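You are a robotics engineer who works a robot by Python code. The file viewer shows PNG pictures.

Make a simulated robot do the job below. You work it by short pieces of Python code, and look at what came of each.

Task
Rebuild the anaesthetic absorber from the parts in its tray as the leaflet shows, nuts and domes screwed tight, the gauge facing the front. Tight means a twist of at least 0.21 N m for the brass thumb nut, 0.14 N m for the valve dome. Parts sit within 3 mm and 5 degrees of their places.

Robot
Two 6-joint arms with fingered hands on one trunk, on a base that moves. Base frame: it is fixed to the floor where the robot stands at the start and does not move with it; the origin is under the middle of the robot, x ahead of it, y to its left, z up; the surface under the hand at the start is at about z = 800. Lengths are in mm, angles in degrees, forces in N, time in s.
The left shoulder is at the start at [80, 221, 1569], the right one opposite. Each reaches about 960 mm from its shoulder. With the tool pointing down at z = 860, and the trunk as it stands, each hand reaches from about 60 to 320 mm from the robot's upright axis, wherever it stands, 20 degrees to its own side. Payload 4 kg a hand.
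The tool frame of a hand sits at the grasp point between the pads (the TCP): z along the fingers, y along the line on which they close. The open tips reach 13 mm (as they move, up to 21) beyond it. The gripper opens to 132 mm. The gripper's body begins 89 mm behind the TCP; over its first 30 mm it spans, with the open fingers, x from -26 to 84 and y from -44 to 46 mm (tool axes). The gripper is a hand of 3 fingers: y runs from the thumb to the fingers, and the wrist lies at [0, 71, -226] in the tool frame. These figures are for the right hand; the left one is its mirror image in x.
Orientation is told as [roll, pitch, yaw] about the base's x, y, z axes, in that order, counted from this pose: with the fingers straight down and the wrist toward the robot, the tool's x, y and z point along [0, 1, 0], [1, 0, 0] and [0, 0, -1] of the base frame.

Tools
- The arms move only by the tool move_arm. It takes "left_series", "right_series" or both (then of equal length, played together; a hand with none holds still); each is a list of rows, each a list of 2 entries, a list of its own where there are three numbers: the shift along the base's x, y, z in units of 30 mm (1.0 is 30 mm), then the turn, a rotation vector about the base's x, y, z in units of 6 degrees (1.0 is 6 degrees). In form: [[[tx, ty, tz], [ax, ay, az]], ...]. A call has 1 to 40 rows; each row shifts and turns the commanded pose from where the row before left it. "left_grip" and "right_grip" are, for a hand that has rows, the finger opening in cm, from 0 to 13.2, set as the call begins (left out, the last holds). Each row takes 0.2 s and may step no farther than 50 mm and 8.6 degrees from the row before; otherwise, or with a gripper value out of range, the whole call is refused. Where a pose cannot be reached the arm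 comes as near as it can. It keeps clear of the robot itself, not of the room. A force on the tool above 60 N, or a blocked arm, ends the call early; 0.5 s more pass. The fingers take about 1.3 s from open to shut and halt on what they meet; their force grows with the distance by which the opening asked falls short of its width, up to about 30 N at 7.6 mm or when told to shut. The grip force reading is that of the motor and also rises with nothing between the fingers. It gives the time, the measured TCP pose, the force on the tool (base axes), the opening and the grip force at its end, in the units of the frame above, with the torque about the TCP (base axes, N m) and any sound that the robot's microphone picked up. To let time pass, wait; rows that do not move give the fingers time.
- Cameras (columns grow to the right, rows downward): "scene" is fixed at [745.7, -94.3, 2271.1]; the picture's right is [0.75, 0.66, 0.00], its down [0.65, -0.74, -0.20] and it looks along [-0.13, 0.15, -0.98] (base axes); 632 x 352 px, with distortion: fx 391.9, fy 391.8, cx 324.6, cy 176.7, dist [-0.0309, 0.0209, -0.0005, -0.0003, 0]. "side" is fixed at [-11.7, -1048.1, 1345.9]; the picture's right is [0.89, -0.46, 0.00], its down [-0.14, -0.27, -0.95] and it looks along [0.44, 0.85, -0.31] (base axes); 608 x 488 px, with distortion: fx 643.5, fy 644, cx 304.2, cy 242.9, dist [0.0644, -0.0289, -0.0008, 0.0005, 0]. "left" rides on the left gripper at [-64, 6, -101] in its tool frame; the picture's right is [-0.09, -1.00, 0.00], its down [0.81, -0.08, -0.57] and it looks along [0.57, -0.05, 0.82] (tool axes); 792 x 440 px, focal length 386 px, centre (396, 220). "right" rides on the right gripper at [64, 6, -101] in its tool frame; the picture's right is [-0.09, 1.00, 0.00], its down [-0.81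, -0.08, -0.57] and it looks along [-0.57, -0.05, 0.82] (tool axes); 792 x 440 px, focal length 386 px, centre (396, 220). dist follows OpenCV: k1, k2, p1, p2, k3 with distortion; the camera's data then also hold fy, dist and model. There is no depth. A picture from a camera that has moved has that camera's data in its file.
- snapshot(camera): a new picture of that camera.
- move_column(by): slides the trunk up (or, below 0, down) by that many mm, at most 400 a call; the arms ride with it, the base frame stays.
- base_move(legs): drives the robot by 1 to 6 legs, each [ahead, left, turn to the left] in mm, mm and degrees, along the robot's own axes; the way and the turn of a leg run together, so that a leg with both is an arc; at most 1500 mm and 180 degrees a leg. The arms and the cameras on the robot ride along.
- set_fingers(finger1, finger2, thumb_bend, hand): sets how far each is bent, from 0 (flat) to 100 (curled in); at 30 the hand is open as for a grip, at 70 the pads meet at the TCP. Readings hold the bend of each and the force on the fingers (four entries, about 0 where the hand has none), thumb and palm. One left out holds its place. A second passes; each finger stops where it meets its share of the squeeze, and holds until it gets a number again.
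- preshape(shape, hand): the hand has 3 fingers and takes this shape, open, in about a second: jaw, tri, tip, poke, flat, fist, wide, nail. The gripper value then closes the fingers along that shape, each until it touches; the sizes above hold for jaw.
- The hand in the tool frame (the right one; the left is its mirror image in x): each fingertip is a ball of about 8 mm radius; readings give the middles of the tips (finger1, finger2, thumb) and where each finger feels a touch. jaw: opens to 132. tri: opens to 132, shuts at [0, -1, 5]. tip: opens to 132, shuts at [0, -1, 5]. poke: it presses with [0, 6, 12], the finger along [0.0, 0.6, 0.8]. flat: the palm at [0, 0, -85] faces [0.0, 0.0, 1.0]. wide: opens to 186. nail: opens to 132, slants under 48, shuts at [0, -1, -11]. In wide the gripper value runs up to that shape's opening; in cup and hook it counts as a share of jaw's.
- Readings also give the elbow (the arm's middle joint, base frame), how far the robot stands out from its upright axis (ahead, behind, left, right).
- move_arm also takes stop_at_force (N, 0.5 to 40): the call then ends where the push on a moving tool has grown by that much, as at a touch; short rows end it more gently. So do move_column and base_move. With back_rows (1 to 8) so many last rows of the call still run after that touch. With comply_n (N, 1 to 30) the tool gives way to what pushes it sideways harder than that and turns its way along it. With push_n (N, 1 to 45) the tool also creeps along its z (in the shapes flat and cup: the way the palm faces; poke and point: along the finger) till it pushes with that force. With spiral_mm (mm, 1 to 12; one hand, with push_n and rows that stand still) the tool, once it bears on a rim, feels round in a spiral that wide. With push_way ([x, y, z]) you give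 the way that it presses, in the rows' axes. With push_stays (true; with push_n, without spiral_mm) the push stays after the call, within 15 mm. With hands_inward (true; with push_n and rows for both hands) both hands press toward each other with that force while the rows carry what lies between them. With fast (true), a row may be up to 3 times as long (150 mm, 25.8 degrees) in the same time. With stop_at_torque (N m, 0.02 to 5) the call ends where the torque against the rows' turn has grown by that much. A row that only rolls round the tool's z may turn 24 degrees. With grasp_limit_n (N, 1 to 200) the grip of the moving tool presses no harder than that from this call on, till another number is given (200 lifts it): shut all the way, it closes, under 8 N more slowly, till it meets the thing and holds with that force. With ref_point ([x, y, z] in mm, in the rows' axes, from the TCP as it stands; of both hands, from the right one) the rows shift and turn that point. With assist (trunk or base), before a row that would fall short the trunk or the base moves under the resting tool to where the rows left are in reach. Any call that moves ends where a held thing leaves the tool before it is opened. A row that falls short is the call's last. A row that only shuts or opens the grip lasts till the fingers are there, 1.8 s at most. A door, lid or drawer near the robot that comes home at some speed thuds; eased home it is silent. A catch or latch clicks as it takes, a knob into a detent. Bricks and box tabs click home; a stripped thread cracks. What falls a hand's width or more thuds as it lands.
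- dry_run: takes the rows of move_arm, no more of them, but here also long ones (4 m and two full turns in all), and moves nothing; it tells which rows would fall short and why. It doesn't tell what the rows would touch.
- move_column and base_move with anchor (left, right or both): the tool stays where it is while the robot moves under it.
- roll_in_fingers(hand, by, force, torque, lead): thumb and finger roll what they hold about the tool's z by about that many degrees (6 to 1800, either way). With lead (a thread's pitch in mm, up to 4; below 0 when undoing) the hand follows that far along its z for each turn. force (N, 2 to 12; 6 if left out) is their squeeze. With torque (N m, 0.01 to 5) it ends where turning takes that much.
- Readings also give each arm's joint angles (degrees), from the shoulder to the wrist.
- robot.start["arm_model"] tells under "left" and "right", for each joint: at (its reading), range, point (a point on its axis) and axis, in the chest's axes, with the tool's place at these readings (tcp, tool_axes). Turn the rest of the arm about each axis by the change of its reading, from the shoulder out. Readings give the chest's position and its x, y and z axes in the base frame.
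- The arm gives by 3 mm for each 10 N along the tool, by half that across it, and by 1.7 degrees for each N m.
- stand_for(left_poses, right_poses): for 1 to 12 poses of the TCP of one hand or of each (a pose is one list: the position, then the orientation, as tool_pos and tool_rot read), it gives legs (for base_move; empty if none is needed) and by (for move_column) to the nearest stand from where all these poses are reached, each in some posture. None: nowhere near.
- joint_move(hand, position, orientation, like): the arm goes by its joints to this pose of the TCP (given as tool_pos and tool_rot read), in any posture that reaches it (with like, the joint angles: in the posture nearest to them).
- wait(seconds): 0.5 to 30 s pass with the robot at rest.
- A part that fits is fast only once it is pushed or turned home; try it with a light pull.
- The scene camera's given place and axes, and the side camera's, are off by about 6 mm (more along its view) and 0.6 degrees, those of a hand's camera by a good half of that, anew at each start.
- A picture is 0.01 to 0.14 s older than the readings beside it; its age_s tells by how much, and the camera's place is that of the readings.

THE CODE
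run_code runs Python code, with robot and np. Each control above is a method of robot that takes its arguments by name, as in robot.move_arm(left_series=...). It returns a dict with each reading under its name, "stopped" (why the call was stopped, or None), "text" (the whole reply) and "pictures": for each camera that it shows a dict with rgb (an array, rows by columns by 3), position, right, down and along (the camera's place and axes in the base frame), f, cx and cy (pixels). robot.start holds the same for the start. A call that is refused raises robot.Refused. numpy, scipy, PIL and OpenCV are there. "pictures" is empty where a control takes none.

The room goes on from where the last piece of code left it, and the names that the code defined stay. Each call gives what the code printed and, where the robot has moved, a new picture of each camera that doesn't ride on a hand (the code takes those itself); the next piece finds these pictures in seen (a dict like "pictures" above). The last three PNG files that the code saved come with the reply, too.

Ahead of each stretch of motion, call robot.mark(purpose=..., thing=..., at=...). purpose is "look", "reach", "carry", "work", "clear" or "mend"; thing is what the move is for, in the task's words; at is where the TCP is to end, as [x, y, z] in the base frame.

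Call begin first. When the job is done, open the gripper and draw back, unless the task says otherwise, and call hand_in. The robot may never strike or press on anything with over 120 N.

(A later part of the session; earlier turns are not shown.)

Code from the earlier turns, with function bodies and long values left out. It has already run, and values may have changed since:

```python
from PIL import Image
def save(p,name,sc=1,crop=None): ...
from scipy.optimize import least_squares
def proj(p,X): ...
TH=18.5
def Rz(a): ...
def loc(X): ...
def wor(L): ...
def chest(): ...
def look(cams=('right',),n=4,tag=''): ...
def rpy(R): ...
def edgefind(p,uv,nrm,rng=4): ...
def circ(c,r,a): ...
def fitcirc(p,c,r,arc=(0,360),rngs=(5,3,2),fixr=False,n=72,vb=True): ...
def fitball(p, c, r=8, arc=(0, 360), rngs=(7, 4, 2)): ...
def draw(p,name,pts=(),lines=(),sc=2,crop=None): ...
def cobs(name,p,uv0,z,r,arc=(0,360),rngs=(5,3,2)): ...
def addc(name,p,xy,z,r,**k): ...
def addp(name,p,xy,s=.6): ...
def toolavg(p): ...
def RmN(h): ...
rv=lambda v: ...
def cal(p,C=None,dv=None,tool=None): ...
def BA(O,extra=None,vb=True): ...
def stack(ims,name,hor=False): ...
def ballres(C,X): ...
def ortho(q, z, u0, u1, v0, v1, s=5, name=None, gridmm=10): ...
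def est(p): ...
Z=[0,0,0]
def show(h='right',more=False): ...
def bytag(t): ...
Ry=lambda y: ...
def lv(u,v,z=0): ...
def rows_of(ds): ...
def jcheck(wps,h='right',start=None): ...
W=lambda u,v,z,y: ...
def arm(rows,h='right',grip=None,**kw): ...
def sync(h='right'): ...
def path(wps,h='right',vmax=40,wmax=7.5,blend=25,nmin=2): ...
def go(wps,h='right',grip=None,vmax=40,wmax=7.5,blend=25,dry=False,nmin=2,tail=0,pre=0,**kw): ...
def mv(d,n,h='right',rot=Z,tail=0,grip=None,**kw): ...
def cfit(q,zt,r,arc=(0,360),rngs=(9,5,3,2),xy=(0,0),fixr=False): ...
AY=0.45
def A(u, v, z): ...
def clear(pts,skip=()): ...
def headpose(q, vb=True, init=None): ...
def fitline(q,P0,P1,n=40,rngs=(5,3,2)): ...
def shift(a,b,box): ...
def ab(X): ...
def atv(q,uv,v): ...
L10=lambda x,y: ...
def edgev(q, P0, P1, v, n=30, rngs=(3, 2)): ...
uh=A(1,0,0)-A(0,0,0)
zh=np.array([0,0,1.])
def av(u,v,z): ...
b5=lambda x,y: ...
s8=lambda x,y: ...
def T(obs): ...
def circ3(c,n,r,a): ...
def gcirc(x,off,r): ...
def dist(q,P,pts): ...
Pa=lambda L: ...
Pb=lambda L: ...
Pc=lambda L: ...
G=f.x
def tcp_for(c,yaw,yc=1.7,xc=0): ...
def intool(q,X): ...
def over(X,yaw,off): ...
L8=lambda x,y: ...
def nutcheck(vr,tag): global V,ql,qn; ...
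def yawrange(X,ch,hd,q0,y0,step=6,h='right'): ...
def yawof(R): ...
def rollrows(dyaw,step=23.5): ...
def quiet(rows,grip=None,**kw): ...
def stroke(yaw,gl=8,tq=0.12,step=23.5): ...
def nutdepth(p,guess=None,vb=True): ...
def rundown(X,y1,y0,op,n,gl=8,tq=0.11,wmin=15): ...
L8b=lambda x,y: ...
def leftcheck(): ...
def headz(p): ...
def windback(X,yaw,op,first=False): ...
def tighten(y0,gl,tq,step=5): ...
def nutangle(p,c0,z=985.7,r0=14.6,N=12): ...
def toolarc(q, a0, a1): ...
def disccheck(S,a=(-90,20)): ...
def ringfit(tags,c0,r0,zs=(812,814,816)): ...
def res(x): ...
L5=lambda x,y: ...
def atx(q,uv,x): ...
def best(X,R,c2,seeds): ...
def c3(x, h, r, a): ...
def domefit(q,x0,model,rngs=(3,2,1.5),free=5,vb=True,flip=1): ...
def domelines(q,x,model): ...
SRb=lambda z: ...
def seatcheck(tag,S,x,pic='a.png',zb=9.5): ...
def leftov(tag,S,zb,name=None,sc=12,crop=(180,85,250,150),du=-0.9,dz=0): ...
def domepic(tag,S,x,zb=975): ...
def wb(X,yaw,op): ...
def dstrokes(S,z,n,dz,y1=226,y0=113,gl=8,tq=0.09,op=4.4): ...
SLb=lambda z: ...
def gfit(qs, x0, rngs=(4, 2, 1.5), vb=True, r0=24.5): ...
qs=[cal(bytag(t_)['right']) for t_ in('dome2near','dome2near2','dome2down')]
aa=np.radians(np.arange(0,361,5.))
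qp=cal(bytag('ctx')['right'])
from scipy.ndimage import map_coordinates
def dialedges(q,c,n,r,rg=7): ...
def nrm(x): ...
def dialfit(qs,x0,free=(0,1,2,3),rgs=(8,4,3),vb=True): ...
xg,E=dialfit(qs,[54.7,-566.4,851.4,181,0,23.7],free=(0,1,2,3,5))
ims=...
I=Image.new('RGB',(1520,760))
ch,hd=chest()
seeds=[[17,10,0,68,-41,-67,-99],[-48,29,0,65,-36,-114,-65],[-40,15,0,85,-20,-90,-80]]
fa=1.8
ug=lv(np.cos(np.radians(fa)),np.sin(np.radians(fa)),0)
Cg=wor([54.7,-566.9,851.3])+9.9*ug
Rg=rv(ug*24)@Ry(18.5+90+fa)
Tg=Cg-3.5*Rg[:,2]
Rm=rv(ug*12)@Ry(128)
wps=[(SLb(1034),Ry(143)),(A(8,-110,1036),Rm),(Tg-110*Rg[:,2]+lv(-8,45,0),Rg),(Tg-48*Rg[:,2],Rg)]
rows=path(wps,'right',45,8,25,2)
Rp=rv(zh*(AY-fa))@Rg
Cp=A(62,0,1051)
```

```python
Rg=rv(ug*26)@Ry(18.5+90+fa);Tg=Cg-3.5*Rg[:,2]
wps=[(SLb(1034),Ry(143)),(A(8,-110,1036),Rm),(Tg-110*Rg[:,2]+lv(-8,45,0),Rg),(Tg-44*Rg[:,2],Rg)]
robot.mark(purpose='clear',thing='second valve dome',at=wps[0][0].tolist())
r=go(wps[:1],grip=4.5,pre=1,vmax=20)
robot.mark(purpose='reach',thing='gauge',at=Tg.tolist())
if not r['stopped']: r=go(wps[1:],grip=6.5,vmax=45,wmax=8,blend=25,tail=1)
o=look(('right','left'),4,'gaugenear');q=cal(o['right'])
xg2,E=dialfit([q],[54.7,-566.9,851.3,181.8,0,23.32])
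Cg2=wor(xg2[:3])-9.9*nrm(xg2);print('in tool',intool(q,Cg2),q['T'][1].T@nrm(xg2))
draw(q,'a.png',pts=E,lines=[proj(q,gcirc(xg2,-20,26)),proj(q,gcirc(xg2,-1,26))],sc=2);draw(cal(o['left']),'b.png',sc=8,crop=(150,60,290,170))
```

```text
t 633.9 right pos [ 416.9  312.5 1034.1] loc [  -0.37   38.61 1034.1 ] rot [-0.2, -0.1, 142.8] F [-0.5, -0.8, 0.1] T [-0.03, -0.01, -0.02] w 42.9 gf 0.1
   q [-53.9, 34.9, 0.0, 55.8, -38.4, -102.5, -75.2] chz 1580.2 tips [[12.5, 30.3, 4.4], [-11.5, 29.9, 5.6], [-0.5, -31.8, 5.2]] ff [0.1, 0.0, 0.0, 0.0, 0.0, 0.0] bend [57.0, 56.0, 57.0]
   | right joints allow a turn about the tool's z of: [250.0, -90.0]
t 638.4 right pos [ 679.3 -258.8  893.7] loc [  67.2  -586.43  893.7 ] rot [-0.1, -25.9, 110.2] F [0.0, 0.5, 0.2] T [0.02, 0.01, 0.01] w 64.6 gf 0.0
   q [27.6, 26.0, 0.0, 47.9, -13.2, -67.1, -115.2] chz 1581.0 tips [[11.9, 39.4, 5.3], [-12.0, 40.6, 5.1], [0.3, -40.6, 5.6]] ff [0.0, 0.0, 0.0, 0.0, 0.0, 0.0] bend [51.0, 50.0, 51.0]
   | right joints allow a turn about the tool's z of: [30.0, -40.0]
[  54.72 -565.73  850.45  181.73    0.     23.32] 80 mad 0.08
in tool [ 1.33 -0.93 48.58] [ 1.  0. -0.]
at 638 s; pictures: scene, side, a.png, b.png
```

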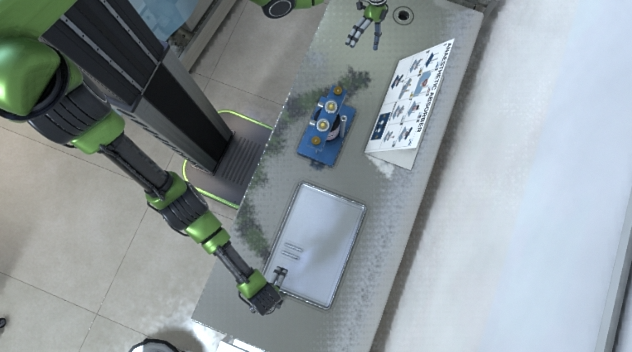

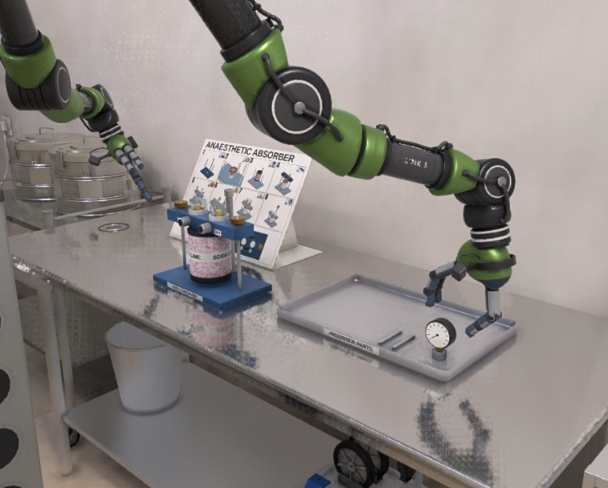

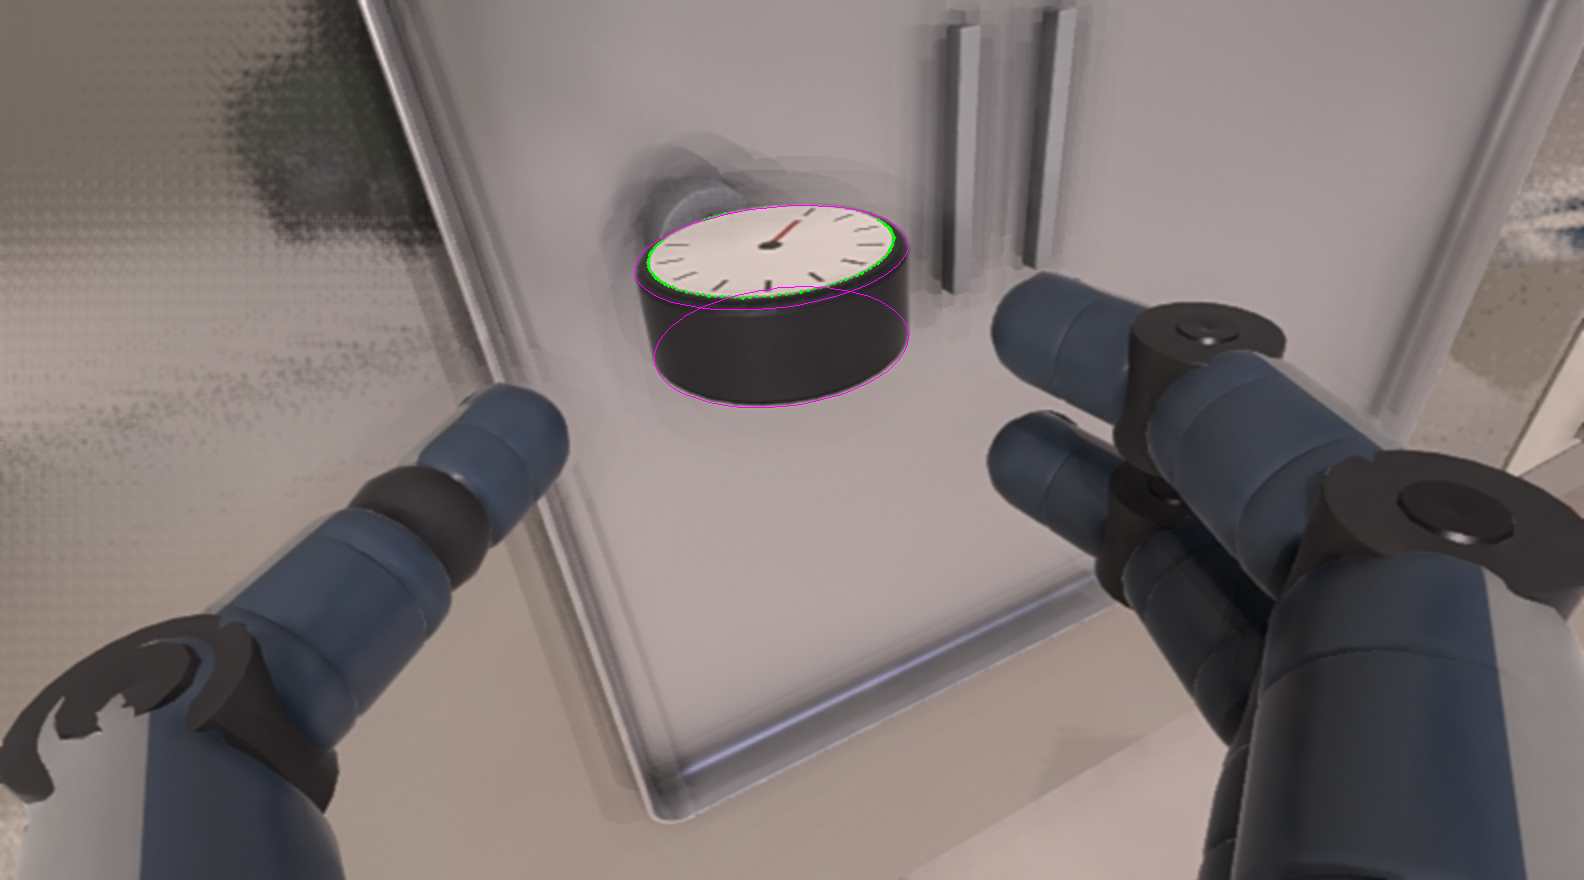

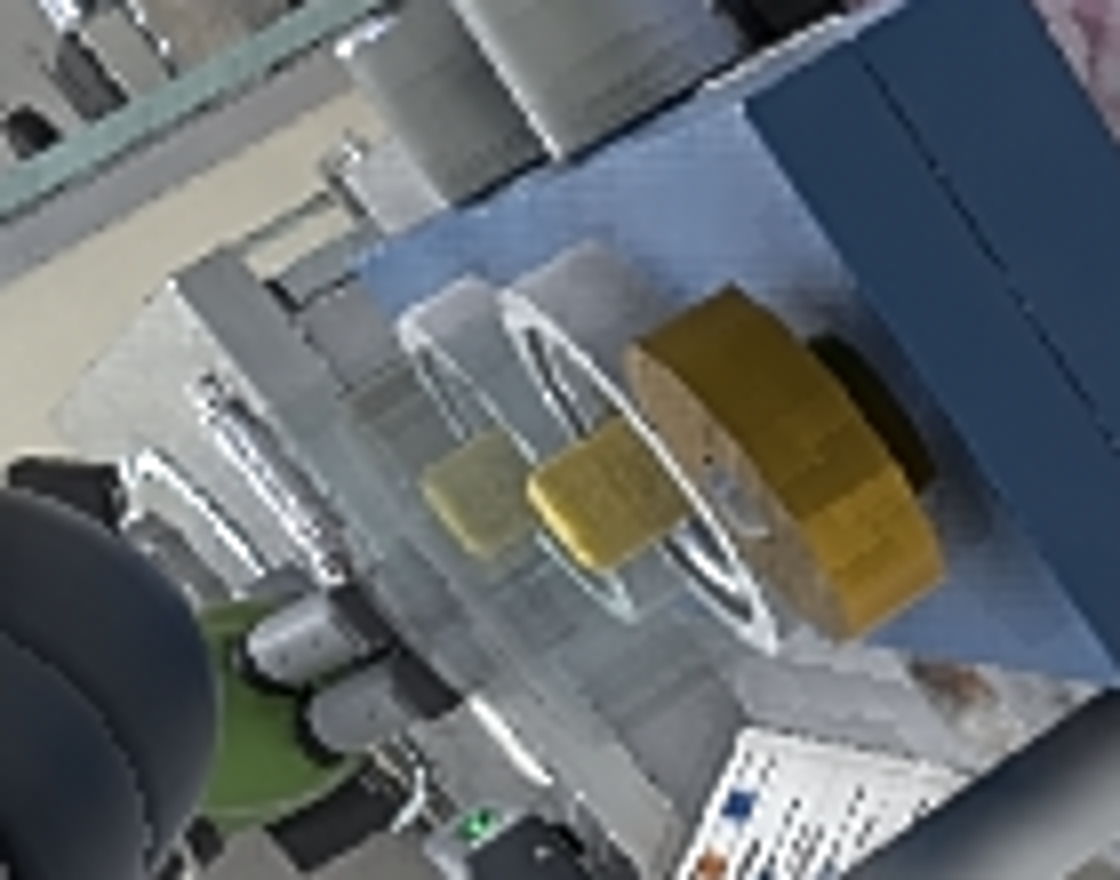

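```python
t,R=q['T'];e=intool(q,wor(xg2[:3])-9.6*nrm(xg2))
lat=R@np.array([e[0]*.8,e[1]*.8,0]);ax=R[:,2]*(e[2]-3.8)
r=arm(rows_of([lat*.7+ax*.4,lat*.3+ax*.33,ax*.19,ax*.08])+[[Z,Z]])
o=look(('right',),4,'gaugedown');q=cal(o['right'])
xg2,E=dialfit([q],xg2)
print('in tool',intool(q,wor(xg2[:3])-9.6*nrm(xg2)),q['T'][1].T@nrm(xg2))
draw(q,'a.png',pts=E,lines=[proj(q,gcirc(xg2,-19.3,26)),proj(q,gcirc(xg2,-1,26))],sc=3,crop=(200,60,600,340))
```

```text
t 639.5 right pos [ 671.  -242.8  851.9] loc [  64.4  -568.62  851.9 ] rot [-0.1, -25.9, 110.2] F [-0.7, -0.3, 0.1] T [-0.03, 0.0, 0.01] w 64.6 gf 0.1
   q [26.0, 29.1, 0.0, 35.0, -14.6, -57.9, -110.9] chz 1581.0 tips [[11.9, 39.4, 5.3], [-12.0, 40.6, 5.1], [0.3, -40.6, 5.6]] ff [0.0, 0.0, 0.0, 0.0, 0.1, 0.1] bend [51.0, 50.0, 51.0]
   | right joints allow a turn about the tool's z of: [10.0, -40.0]
[  54.06 -566.78  850.1   181.72    0.     23.32] 102 mad 0.06
in tool [-0.29  0.84  3.37] [ 1.  0. -0.]
at 640 s; pictures: scene, side, a.png
```

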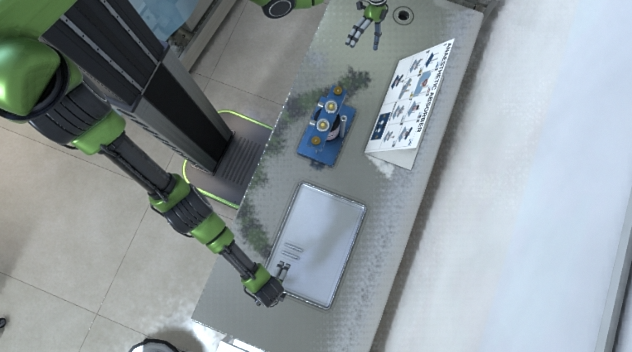

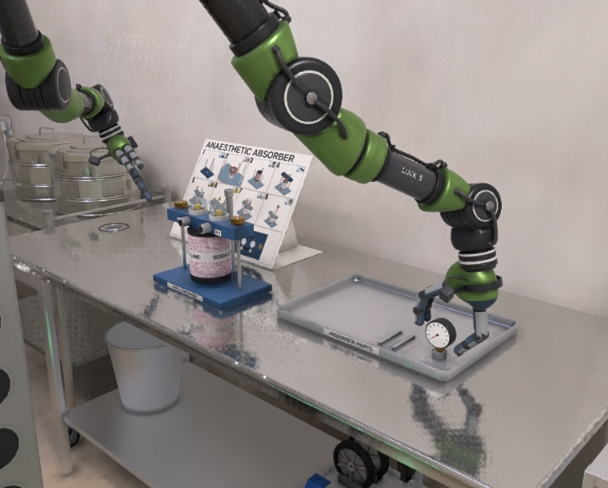

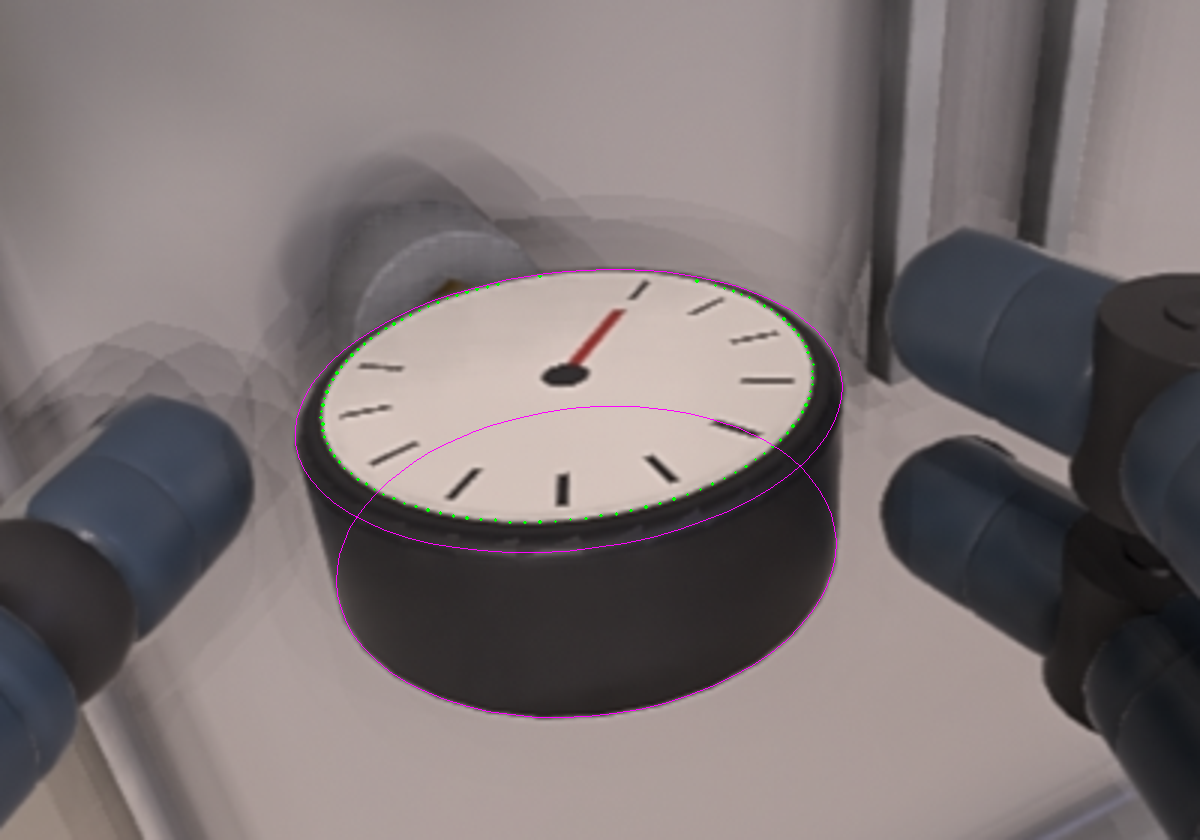

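```python
qref=q;xref=xg2.copy()
r=arm([[Z,Z]]*4,grip=0,grasp_limit_n=12)
o=look(('right',),4,'gaugegrip');q=cal(o['right'])
xg3,E=dialfit([q],xg2,free=(0,1,2,3,4))
print('in tool',intool(q,wor(xg3[:3])-10*nrm(xg3)),q['T'][1].T@nrm(xg3))
draw(q,'a.png',pts=E,lines=[proj(q,gcirc(xg3,-19.3,26)),proj(q,gcirc(xg3,-1,26))],sc=3,crop=(200,60,600,340))
```

```text
t 641.3 right pos [ 671.2 -242.7  851.7] loc [  64.62 -568.59  851.7 ] rot [-0.1, -25.9, 110.2] F [-0.4, 0.4, -0.3] T [-0.01, 0.02, 0.01] w 43.1 gf 12.3
   q [26.0, 29.1, 0.0, 35.0, -14.6, -57.9, -110.9] chz 1581.0 tips [[11.5, 29.6, 4.9], [-12.6, 29.5, 4.9], [-0.1, -27.7, 2.2]] ff [20.4, 20.6, 0.0, 0.0, 10.1, 0.0] bend [57.0, 57.0, 57.0]
   | right_mean force: [-0.08, 0.04, 0.09]
   | right_touch: [[9.7, 29.6, 4.0], [-10.3, 28.8, 5.5], [-0.3, -22.1, 3.4]]
   | right joints allow a turn about the tool's z of: [10.0, -40.0]
[  53.95 -565.02  852.62  181.8    -0.15   23.32] 87 mad 0.07
in tool [-0.43  3.6   1.67] [ 1. -0. -0.]
at 641 s; pictures: scene, side, a.png
```

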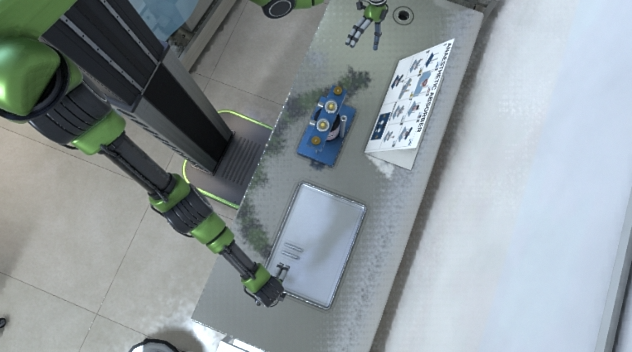

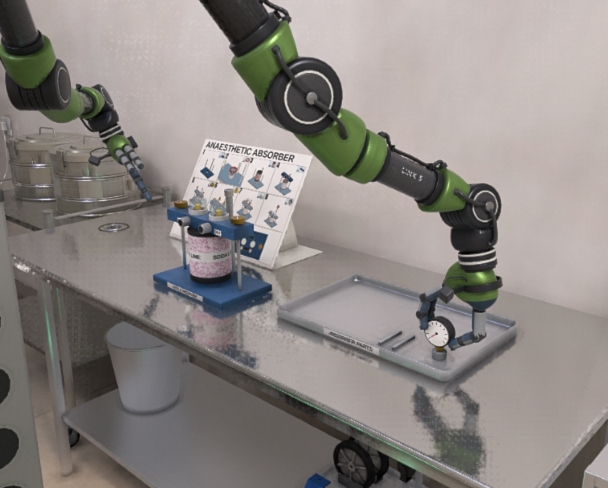

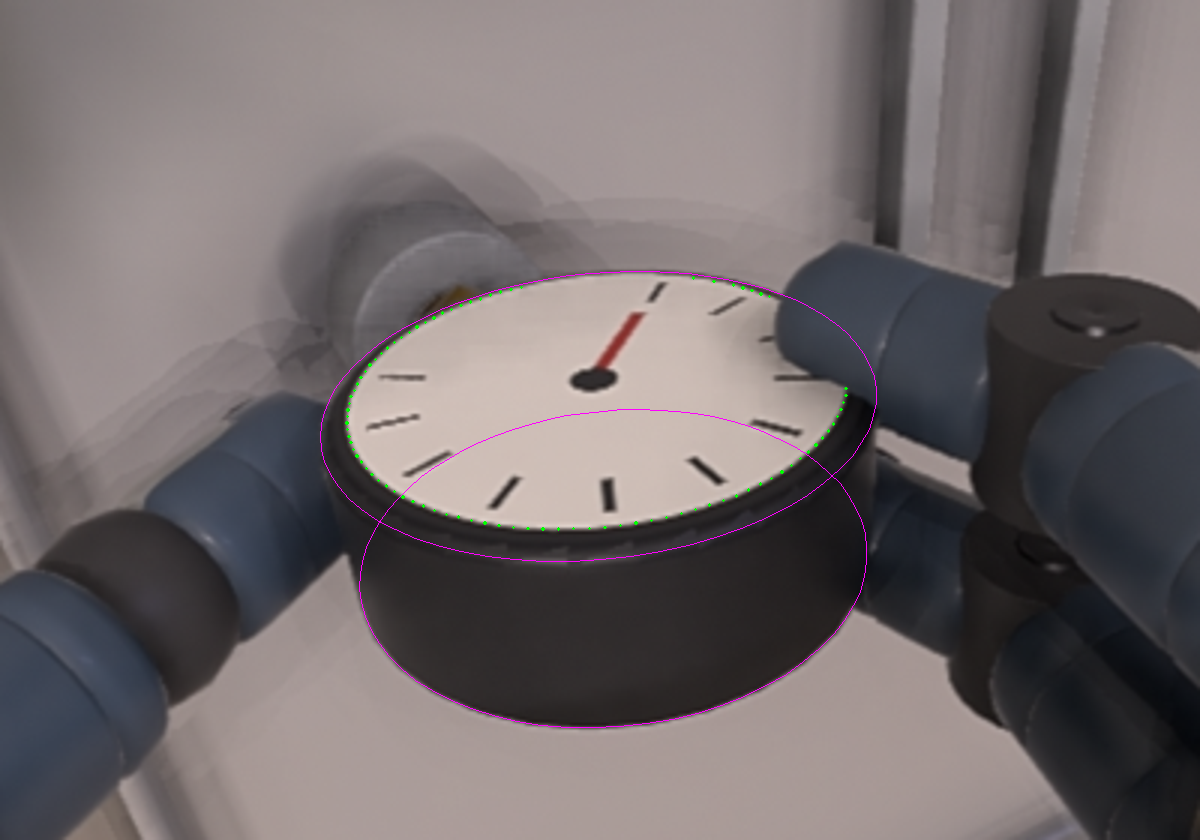

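```python
robot.mark(purpose='carry',thing='gauge',at=A(62,-3,1054).tolist())
r=arm(rows_of([[0,0,3],[0,0,4]]+[[0,0,5]]*4),stop_at_force=10)
o=look(('right','side'),4,'gaugeheld');q=cal(o['right'])
x0=xg3.copy();x0[:3]=loc(q['T'][0]+q['T'][1]@intool(cal(bytag('gaugegrip')['right']),wor(xg3[:3])))
xg4,E=dialfit([q],x0,free=(0,1,2,3,4))
print('in tool',intool(q,wor(xg4[:3])-10*nrm(xg4)),q['T'][1].T@nrm(xg4))
draw(q,'a.png',pts=E,lines=[proj(q,gcirc(xg4,-19.3,26)),proj(q,gcirc(xg4,-1,26))],sc=4,crop=(250,100,550,320))
save(o['side'],'b.png',8,crop=(395,280,495,380))
```

```text
t 643.0 right pos [ 670.8 -243.   880. ] loc [  64.15 -568.75  880.  ] rot [-0.2, -25.8, 110.2] F [0.0, -0.5, -1.3] T [-0.04, 0.01, 0.04] w 42.5 gf 11.4
   q [26.1, 24.7, 0.0, 47.3, -13.6, -65.6, -113.1] chz 1581.0 tips [[11.5, 29.6, 4.9], [-12.6, 29.5, 4.9], [-0.1, -27.7, 2.2]] ff [20.4, 20.5, 0.0, 0.1, 10.2, 0.0] bend [57.0, 57.0, 57.0]
   | right_touch: [[10.1, 29.1, 4.5], [-9.7, 29.0, 4.6], [-0.4, -22.3, 3.3]]
   | right joints allow a turn about the tool's z of: [30.0, -40.0]
[  53.52 -564.91  880.31  181.79   -0.24   23.32] 85 mad 0.06
in tool [-0.43  3.62  1.65] [ 1. -0. -0.]
at 643 s; pictures: scene, side, a.png, b.png
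```

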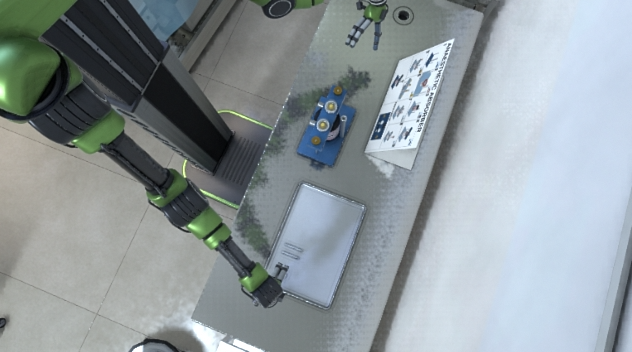

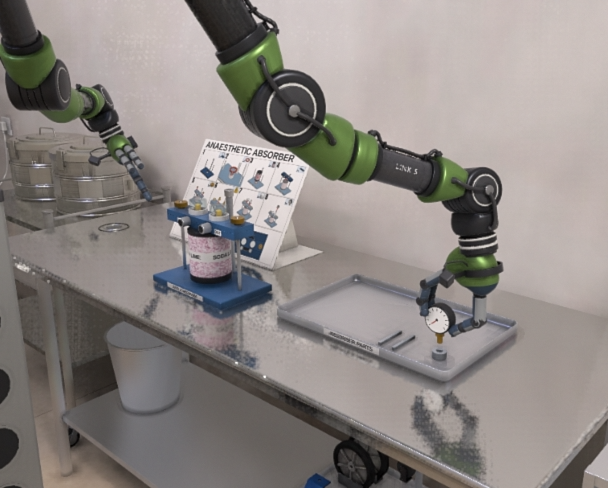

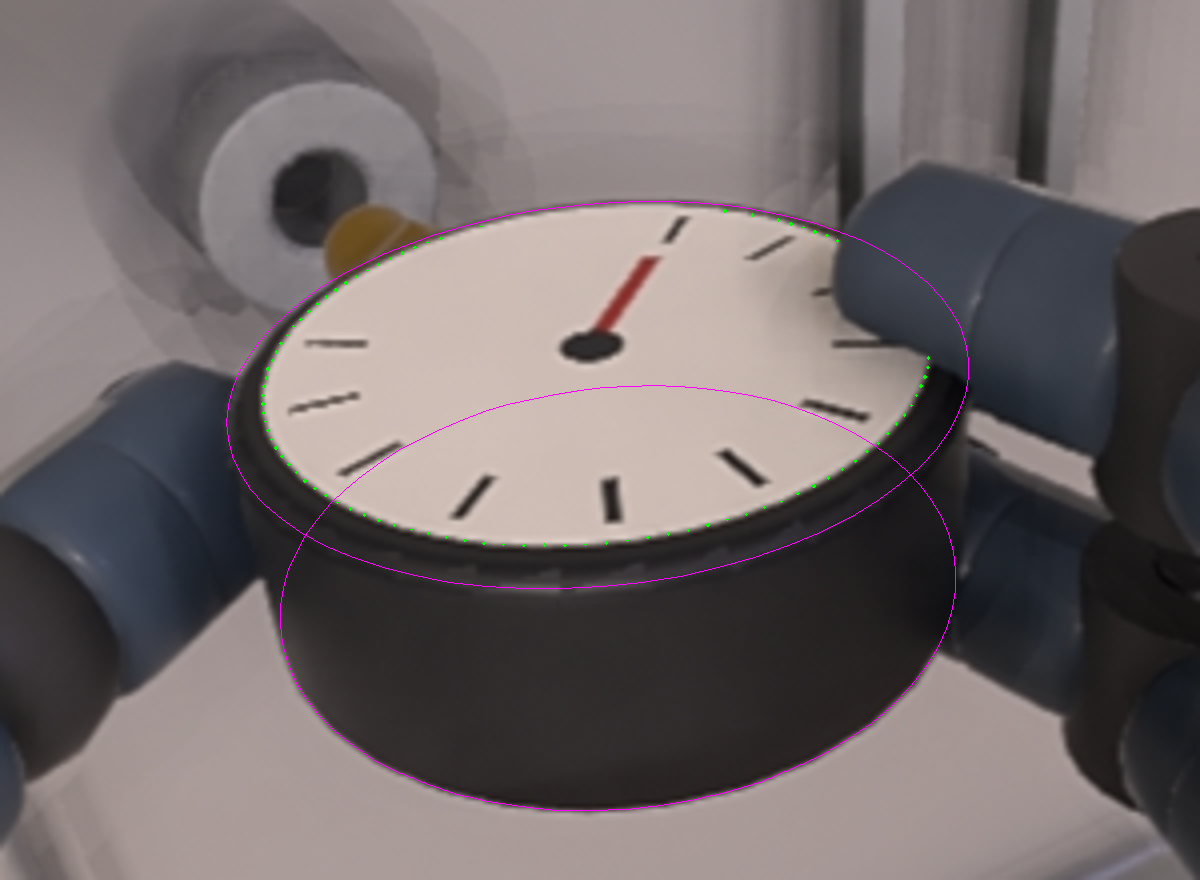

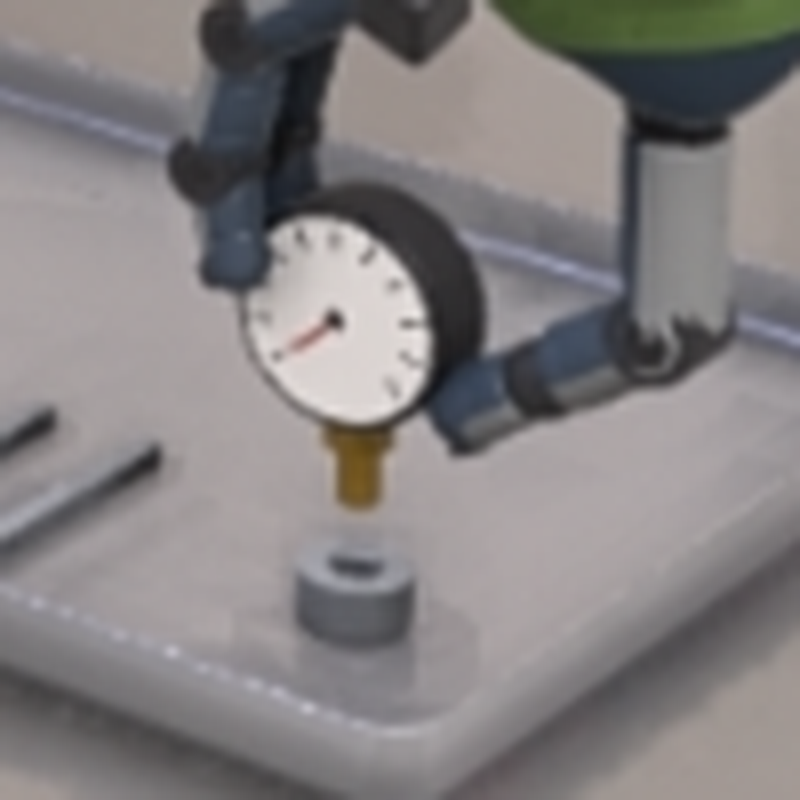

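```python
def dialroll(q,x,vb=True):
    A_=np.radians(np.arange(0,360,.25));g_=q['rgb'].astype(float).mean(2);f=0
    for r_ in(18,19,20,20.7):
        uv=proj(q,circ3(wor(x[:3]),nrm(x),r_,A_));f=f+map_coordinates(g_,[uv[:,1],uv[:,0]],order=1)/4
    from scipy.ndimage import median_filter
    bg=median_filter(f,61,mode='wrap');dk=np.clip(1-f/np.maximum(bg,1),0,None)*(bg>95);deg=np.degrees(A_)
    sc=[np.sum(np.interp((90+d+27*np.arange(-5,6))%360,deg,dk)) for d in np.arange(-10,10,.1)];d0=np.arange(-10,10,.1)[np.argmax(sc)];o_=[]
    for k in range(-5,6):
        dd=(deg-(90+d0+27*k)+180)%360-180;w=dk*(abs(dd)<4)
        if w.max()>.25: o_.append(d0+(w*dd).sum()/w.sum())
    if vb: print('roll',np.round(o_,1),'median %.2f'%np.median(o_))
    return np.median(o_)
for q_ in qs[1:]: dialroll(q_,dialfit([q_],xg,vb=False)[0])
dialroll(qref,xref);ro=dialroll(q,xg4)
def gframe(x,ro):
    n=nrm(x);e1=np.cross([0,0,1.],n);e1/=np.linalg.norm(e1);e2=np.cross(n,e1);a_=np.radians(90+ro)
    up=np.cos(a_)*e1+np.sin(a_)*e2;return wor(x[:3])-10*n,n,up
C,n,up=gframe(xg4,ro);print('up',up@Rz(TH),'n',n@Rz(TH))
def ring(c,ax,r_):
    e1=np.cross(ax,[1,0,0.]);e1/=np.linalg.norm(e1);e2=np.cross(ax,e1);return c+r_*(np.cos(aa)[:,None]*e1+np.sin(aa)[:,None]*e2)
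draw(q,'a.png',lines=[proj(q,ring(C-up*h_,up,r_)) for h_,r_ in((46.5,4.5),(44.5,4.5))]+[proj(q,circ(wor([64.3,-566.5,817]),r_,aa)) for r_ in(5,12)],sc=14,crop=(290,110,370,190))
```

```text
roll [ 5.1  3.9  2.9  2.4  1.5  0.1 -0.5 -1. ] median 1.90
roll [ 5.1  4.   3.   2.4  1.5  0.1 -0.5 -0.9] median 1.97
roll [ 4.7  3.7  2.7  2.2  1.3 -0.  -0.7 -1.2 -1.6] median 1.32
roll [8.2 7.  5.9 5.3 4.5 3.2 2.7 1.5] median 4.91
up [-0.01  0.09  1.  ] n [-1.   -0.03 -0.  ]
at 643 s; pictures: a.png
```

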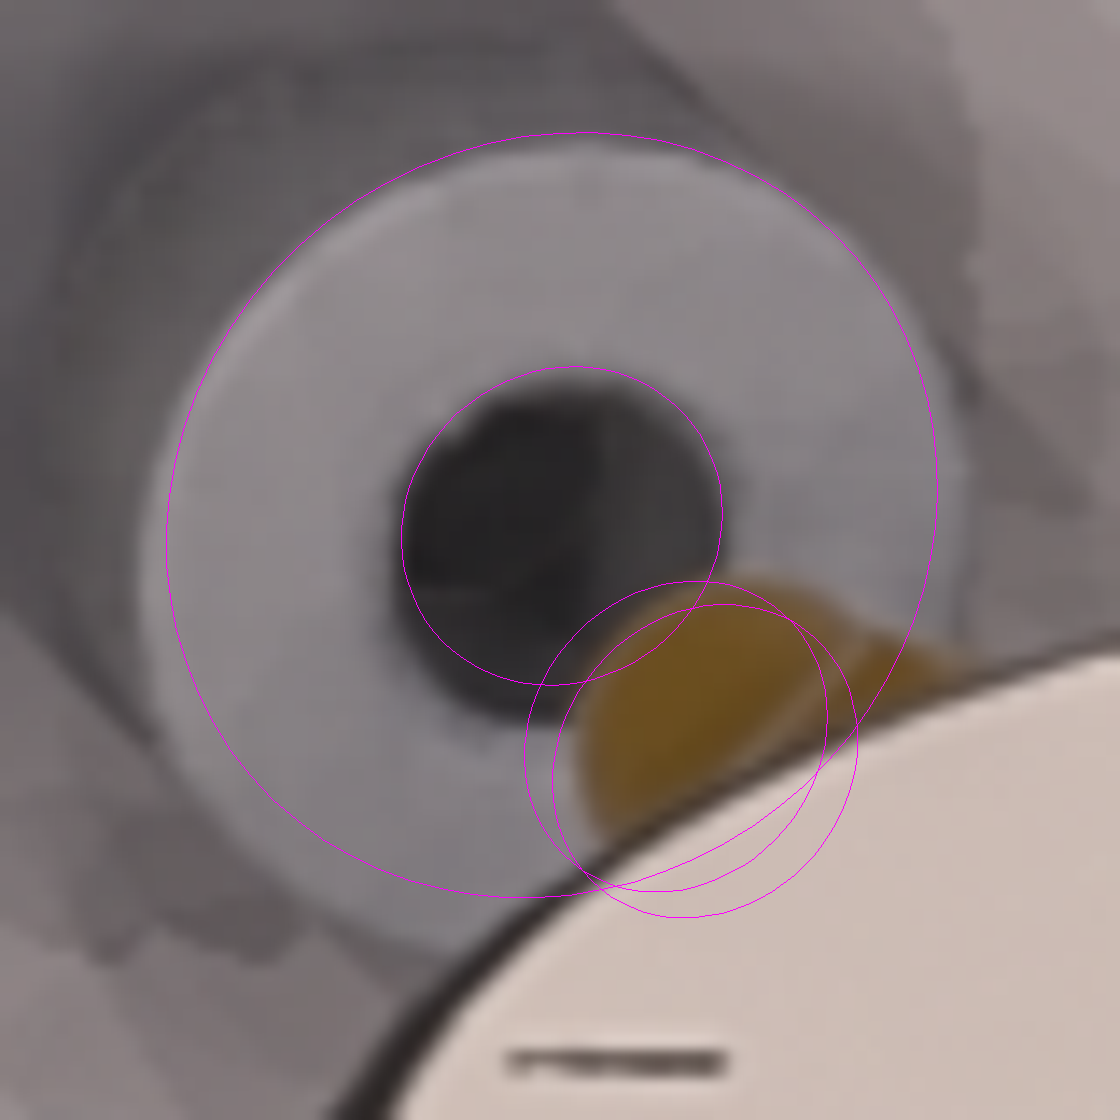

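```python
def dialroll2(q,x):
    A_=np.radians(np.arange(0,360,.25));g_=q['rgb'].astype(float).mean(2);f=0
    for r_ in(18,19,20,20.7):
        uv=proj(q,circ3(wor(x[:3]),nrm(x),r_,A_));f=f+map_coordinates(g_,[uv[:,1],uv[:,0]],order=1)/4
    from scipy.ndimage import median_filter
    bg=median_filter(f,61,mode='wrap');dk=np.clip(1-f/np.maximum(bg,1),0,None)*(bg>0.6*np.percentile(bg,80));deg=np.degrees(A_)
    ds=np.arange(-10,10,.1);d0=ds[np.argmax([np.sum(np.interp((90+d+26.2*np.arange(-5,6))%360,deg,dk)) for d in ds])];o_={}
    for k in range(-5,6):
        dd=(deg-(90+d0+26.2*k)+180)%360-180;w=np.clip(dk-.08,0,None)*(abs(dd)<4)
        if w.max()>.15: o_[k]=round(d0+(w*dd).sum()/w.sum(),1)
    print(o_);return np.median(list(o_.values()))
ro0=dialroll2(qref,xref);ro=dialroll2(q,xg4);print(ro0,ro)
C,n,up=gframe(xg4,ro-ro0*0)
draw(q,'a.png',lines=[proj(q,ring(C-up*h_,up,r_)) for h_,r_ in((46.5,4.5),(45.5,5))],sc=14,crop=(290,110,370,190))
t,R=q['T'];Gt=R.T@np.c_[n,np.cross(up,n),up];Ct=R.T@(C-t);tipT=R.T@(C-46*up-t)
nW=-uh;Gw=np.c_[nW,np.cross(zh,nW),zh];Rp=Gw@Gt.T
print(rpy(Rp),Ct,tipT)
P=lambda u,v,z:(A(u,v,z)-Rp@tipT,Rp)   # stem tip at A(u,v,z)
wps=[(t+[0,0,22]+lv(0,8,0),R),(wor([64,-400,985]),Rp),P(62,-90,1034),P(62,-4,1032),P(62,0,1024)]
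jcheck(wps+[P(62,0,1003)])
rows=path(wps,'right',42,8,14,2);print(len(rows),robot.dry_run(right_series=rows)['text'])
cp,rp,ep=fitcirc(qp,wor([63.3,2,1018.7]),7,rngs=(4,2,1.5));cp2,rp2,ep=fitcirc(qp,cp,10.7,rngs=(3,2,1.5));print(ab(cp),ab(cp2))
```

```text
{-5: np.float64(1.2), -4: np.float64(0.6), -3: np.float64(0.3), -2: np.float64(0.6), -1: np.float64(0.5), 0: np.float64(-0.0), 1: np.float64(-0.2), 2: np.float64(-0.3), 3: np.float64(-0.6), 4: np.float64(-0.9), 5: np.float64(-1.0)}
{-5: np.float64(4.8), -4: np.float64(3.8), -3: np.float64(3.5), -2: np.float64(3.7), -1: np.float64(3.7), 0: np.float64(3.2), 1: np.float64(3.2), 4: np.float64(2.3), 5: np.float64(2.2)}
0.0 3.5
[  0.06 -29.31 108.83] [-0.43  3.62  1.65] [ -0.47 -18.91  41.76]
[  63. -561.  902.] [ -0. -26. 110.] q [  25.   23.    0.   54.  -13.  -71. -113.] err 0.0 maxj6 71 elbow [-230. -457. 1251.] wrist [  63. -595. 1136.]
[  64. -400.  985.] [  0. -29. 109.] q [   8.   13.    0.   82.  -11.  -93. -100.] err 0.0 maxj6 93 elbow [-276. -397. 1224.] wrist [  65. -449. 1216.]
[  63.  -91. 1080.] [  0. -29. 109.] q [ -28.   22.    0.   84.  -10. -111.  -66.] err 0.0 maxj6 111 elbow [-237. -298. 1249.] wrist [  63. -140. 1311.]
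[  62.   -5. 1078.] [  0. -29. 109.] q [ -36.   30.    0.   72.   -9. -108.  -57.] err 0.0 maxj6 111 elbow [-216. -253. 1274.] wrist [  62.  -54. 1309.]
[  62.   -1. 1070.] [  0. -29. 109.] q [ -36.   30.    0.   71.   -9. -107.  -57.] err 0.0 maxj6 108 elbow [-216. -251. 1276.] wrist [  62.  -50. 1301.]
[  62.   -1. 1049.] [  0. -29. 109.] q [ -36.   30.    0.   67.   -9. -103.  -56.] err 0.0 maxj6 106 elbow [-216. -252. 1275.] wrist [  62.  -50. 1280.]
17 every row is in reach
right fingertips at the last pose, as now bent (base frame): [[468.0, 317.0, 1080.0], [491.0, 324.0, 1080.0], [496.0, 272.0, 1054.0]]
  circ c [ 489.02  297.96 1018.7 ] loc [  63.41    1.94 1018.7 ] r 7.10 n 65 mad 0.06
  circ c [ 488.89  297.91 1018.7 ] loc [  63.28    1.93 1018.7 ] r 10.69 n 70 mad 0.06
[  63.11   -0.86 1018.7 ] [  62.97   -0.86 1018.7 ]
at 643 s; pictures: scene, side, a.png
```

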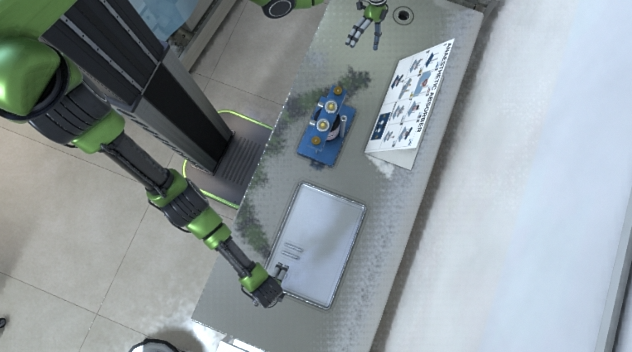

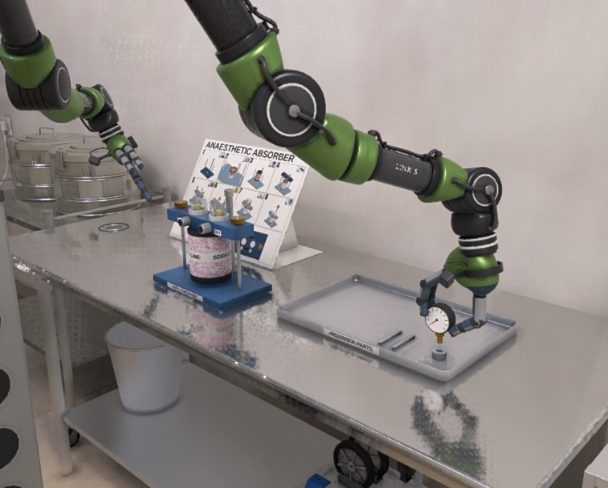

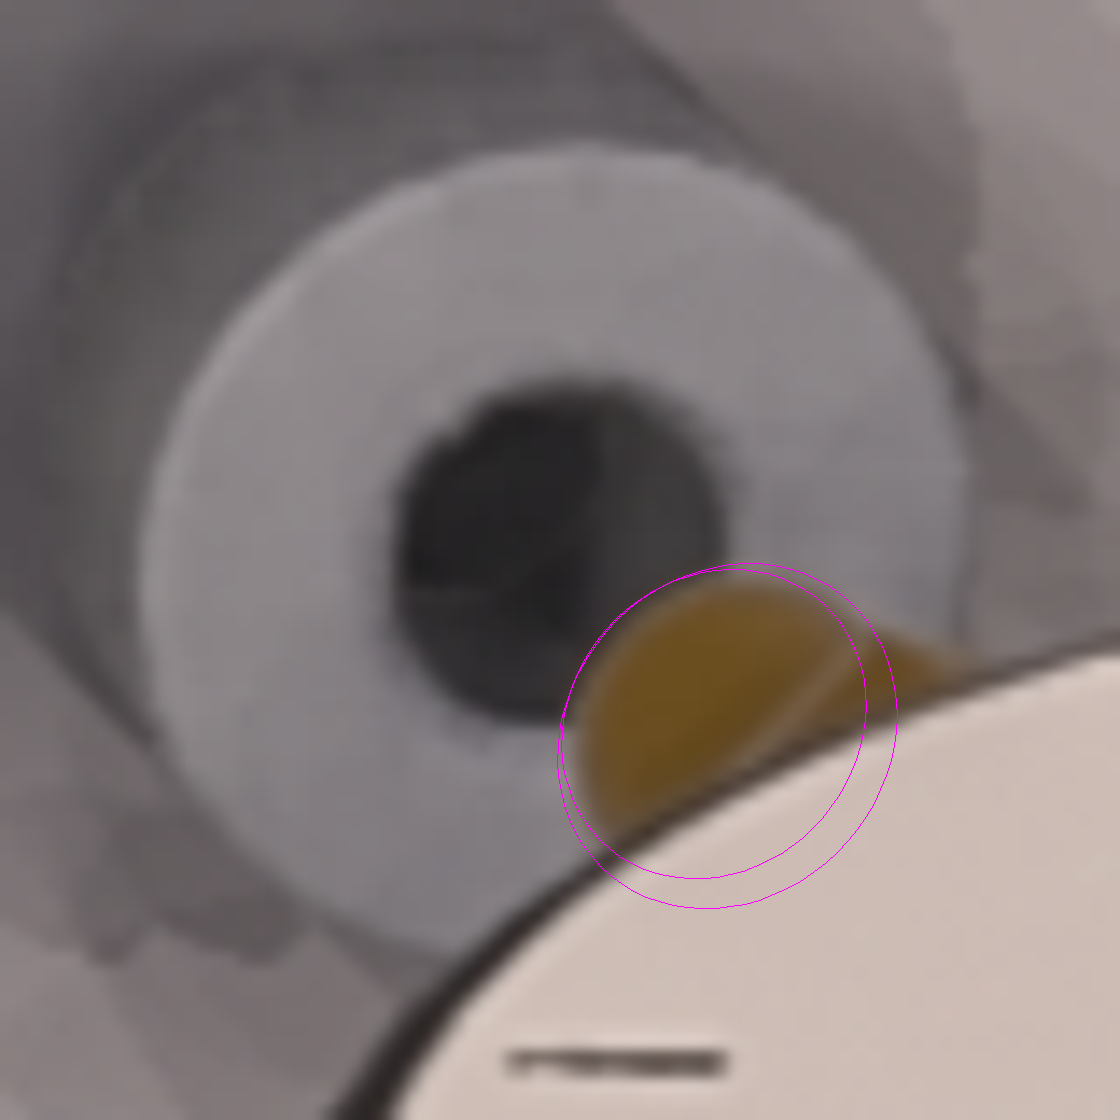

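```python
wps=[(t+[0,0,22]+lv(0,8,0),R),(wor([64,-400,985]),Rp),P(62.5,-90,1035),P(62.5,-5,1033),P(62.5,-0.4,1025)]
r=go(wps,vmax=42,wmax=8,blend=12,tail=1)
def gcheck(tag,post=(62.5,-0.4)):
    o=look(('right','left','side'),4,tag);q=cal(o['right']);ql=cal(o['left']);t,R=q['T']
    n0=R@Gt[:,0];c0=t+R@Ct+10*n0;nl=n0@Rz(TH)
    x,E=dialfit([q],list(loc(c0))+[np.degrees(np.arctan2(nl[1],nl[0]))%360,np.degrees(np.arcsin(nl[2])),23.32],free=(0,1,2,3,4))
    ro=dialroll2(q,x);C,n,up=gframe(x,ro);tip=C-46*up
    print('facing err %.1f elev %.1f roll %.1f'%(x[3]-180-AY,x[4],ro),'centre',ab(C),'tip',ab(tip),'in tool',intool(q,C))
    i1=draw(q,None,lines=[proj(q,ring(tip,up,4.5))]+[proj(q,circ(A(*post,1018.7),r_,aa)) for r_ in(7.1,10.7)],sc=9,crop=(270,100,380,200))
    i2=draw(ql,None,lines=[proj(ql,ring(tip+av(-.9,0,0),up,4.5)),proj(ql,circ(A(post[0]-.9,post[1],1018.7),10.7,aa))],sc=7.5,crop=(150,150,270,270))
    I=Image.new('RGB',(1890,900));I.paste(i1,(0,0));I.paste(i2,(990,0));I.save('a.png');return o,q,C,n,up
o,q,C,n,up=gcheck('gaugeover')
cp,rp,ep=fitcirc(q,A(62.5,-0.4,1018.7),10.7,arc=toolarc(q,-110,40),rngs=(5,3,2,1.5),fixr=True);print('post',ab(cp))
draw(q,'b.png',pts=[ep],sc=2)
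```

```text
t 647.3 right pos [ 489.6  297.5 1071. ] loc [  63.82    1.32 1071.  ] rot [0.0, -29.3, 109.0] F [-0.6, 0.3, 0.8] T [0.0, -0.04, 0.04] w 42.4 gf 12.0
   q [-36.4, 29.3, 0.0, 72.2, -9.1, -107.4, -56.7] chz 1580.8 tips [[11.5, 29.6, 4.9], [-12.6, 29.5, 4.9], [-0.1, -27.7, 2.2]] ff [22.9, 23.1, 0.0, 0.1, 9.9, 0.0] bend [58.0, 57.0, 57.0]
   | right_touch: [[9.7, 29.2, 4.4], [-10.4, 28.9, 4.6], [0.1, -21.5, 2.3]]
   | right joints allow a turn about the tool's z of: [20.0, -110.0]
[  53.48    4.7  1071.85  180.8    -0.03   23.32] 81 mad 0.06
{-5: np.float64(1.7), -4: np.float64(0.7), -3: np.float64(0.3), -2: np.float64(0.5), -1: np.float64(0.4), 0: np.float64(-0.1), 1: np.float64(-0.2), 4: np.float64(-1.1), 5: np.float64(-1.2)}
facing err 0.3 elev -0.0 roll 0.3 centre [  63.2     2.05 1071.86] tip [  63.22    1.81 1025.86] in tool [-0.61  3.69  1.55]
  circ c [ 487.46  297.84 1018.7 ] loc [  61.89    2.32 1018.7 ] r 10.70 n 26 mad 0.09
post [  61.59   -0.46 1018.7 ]
at 647 s; pictures: scene, side, a.png, b.png
```

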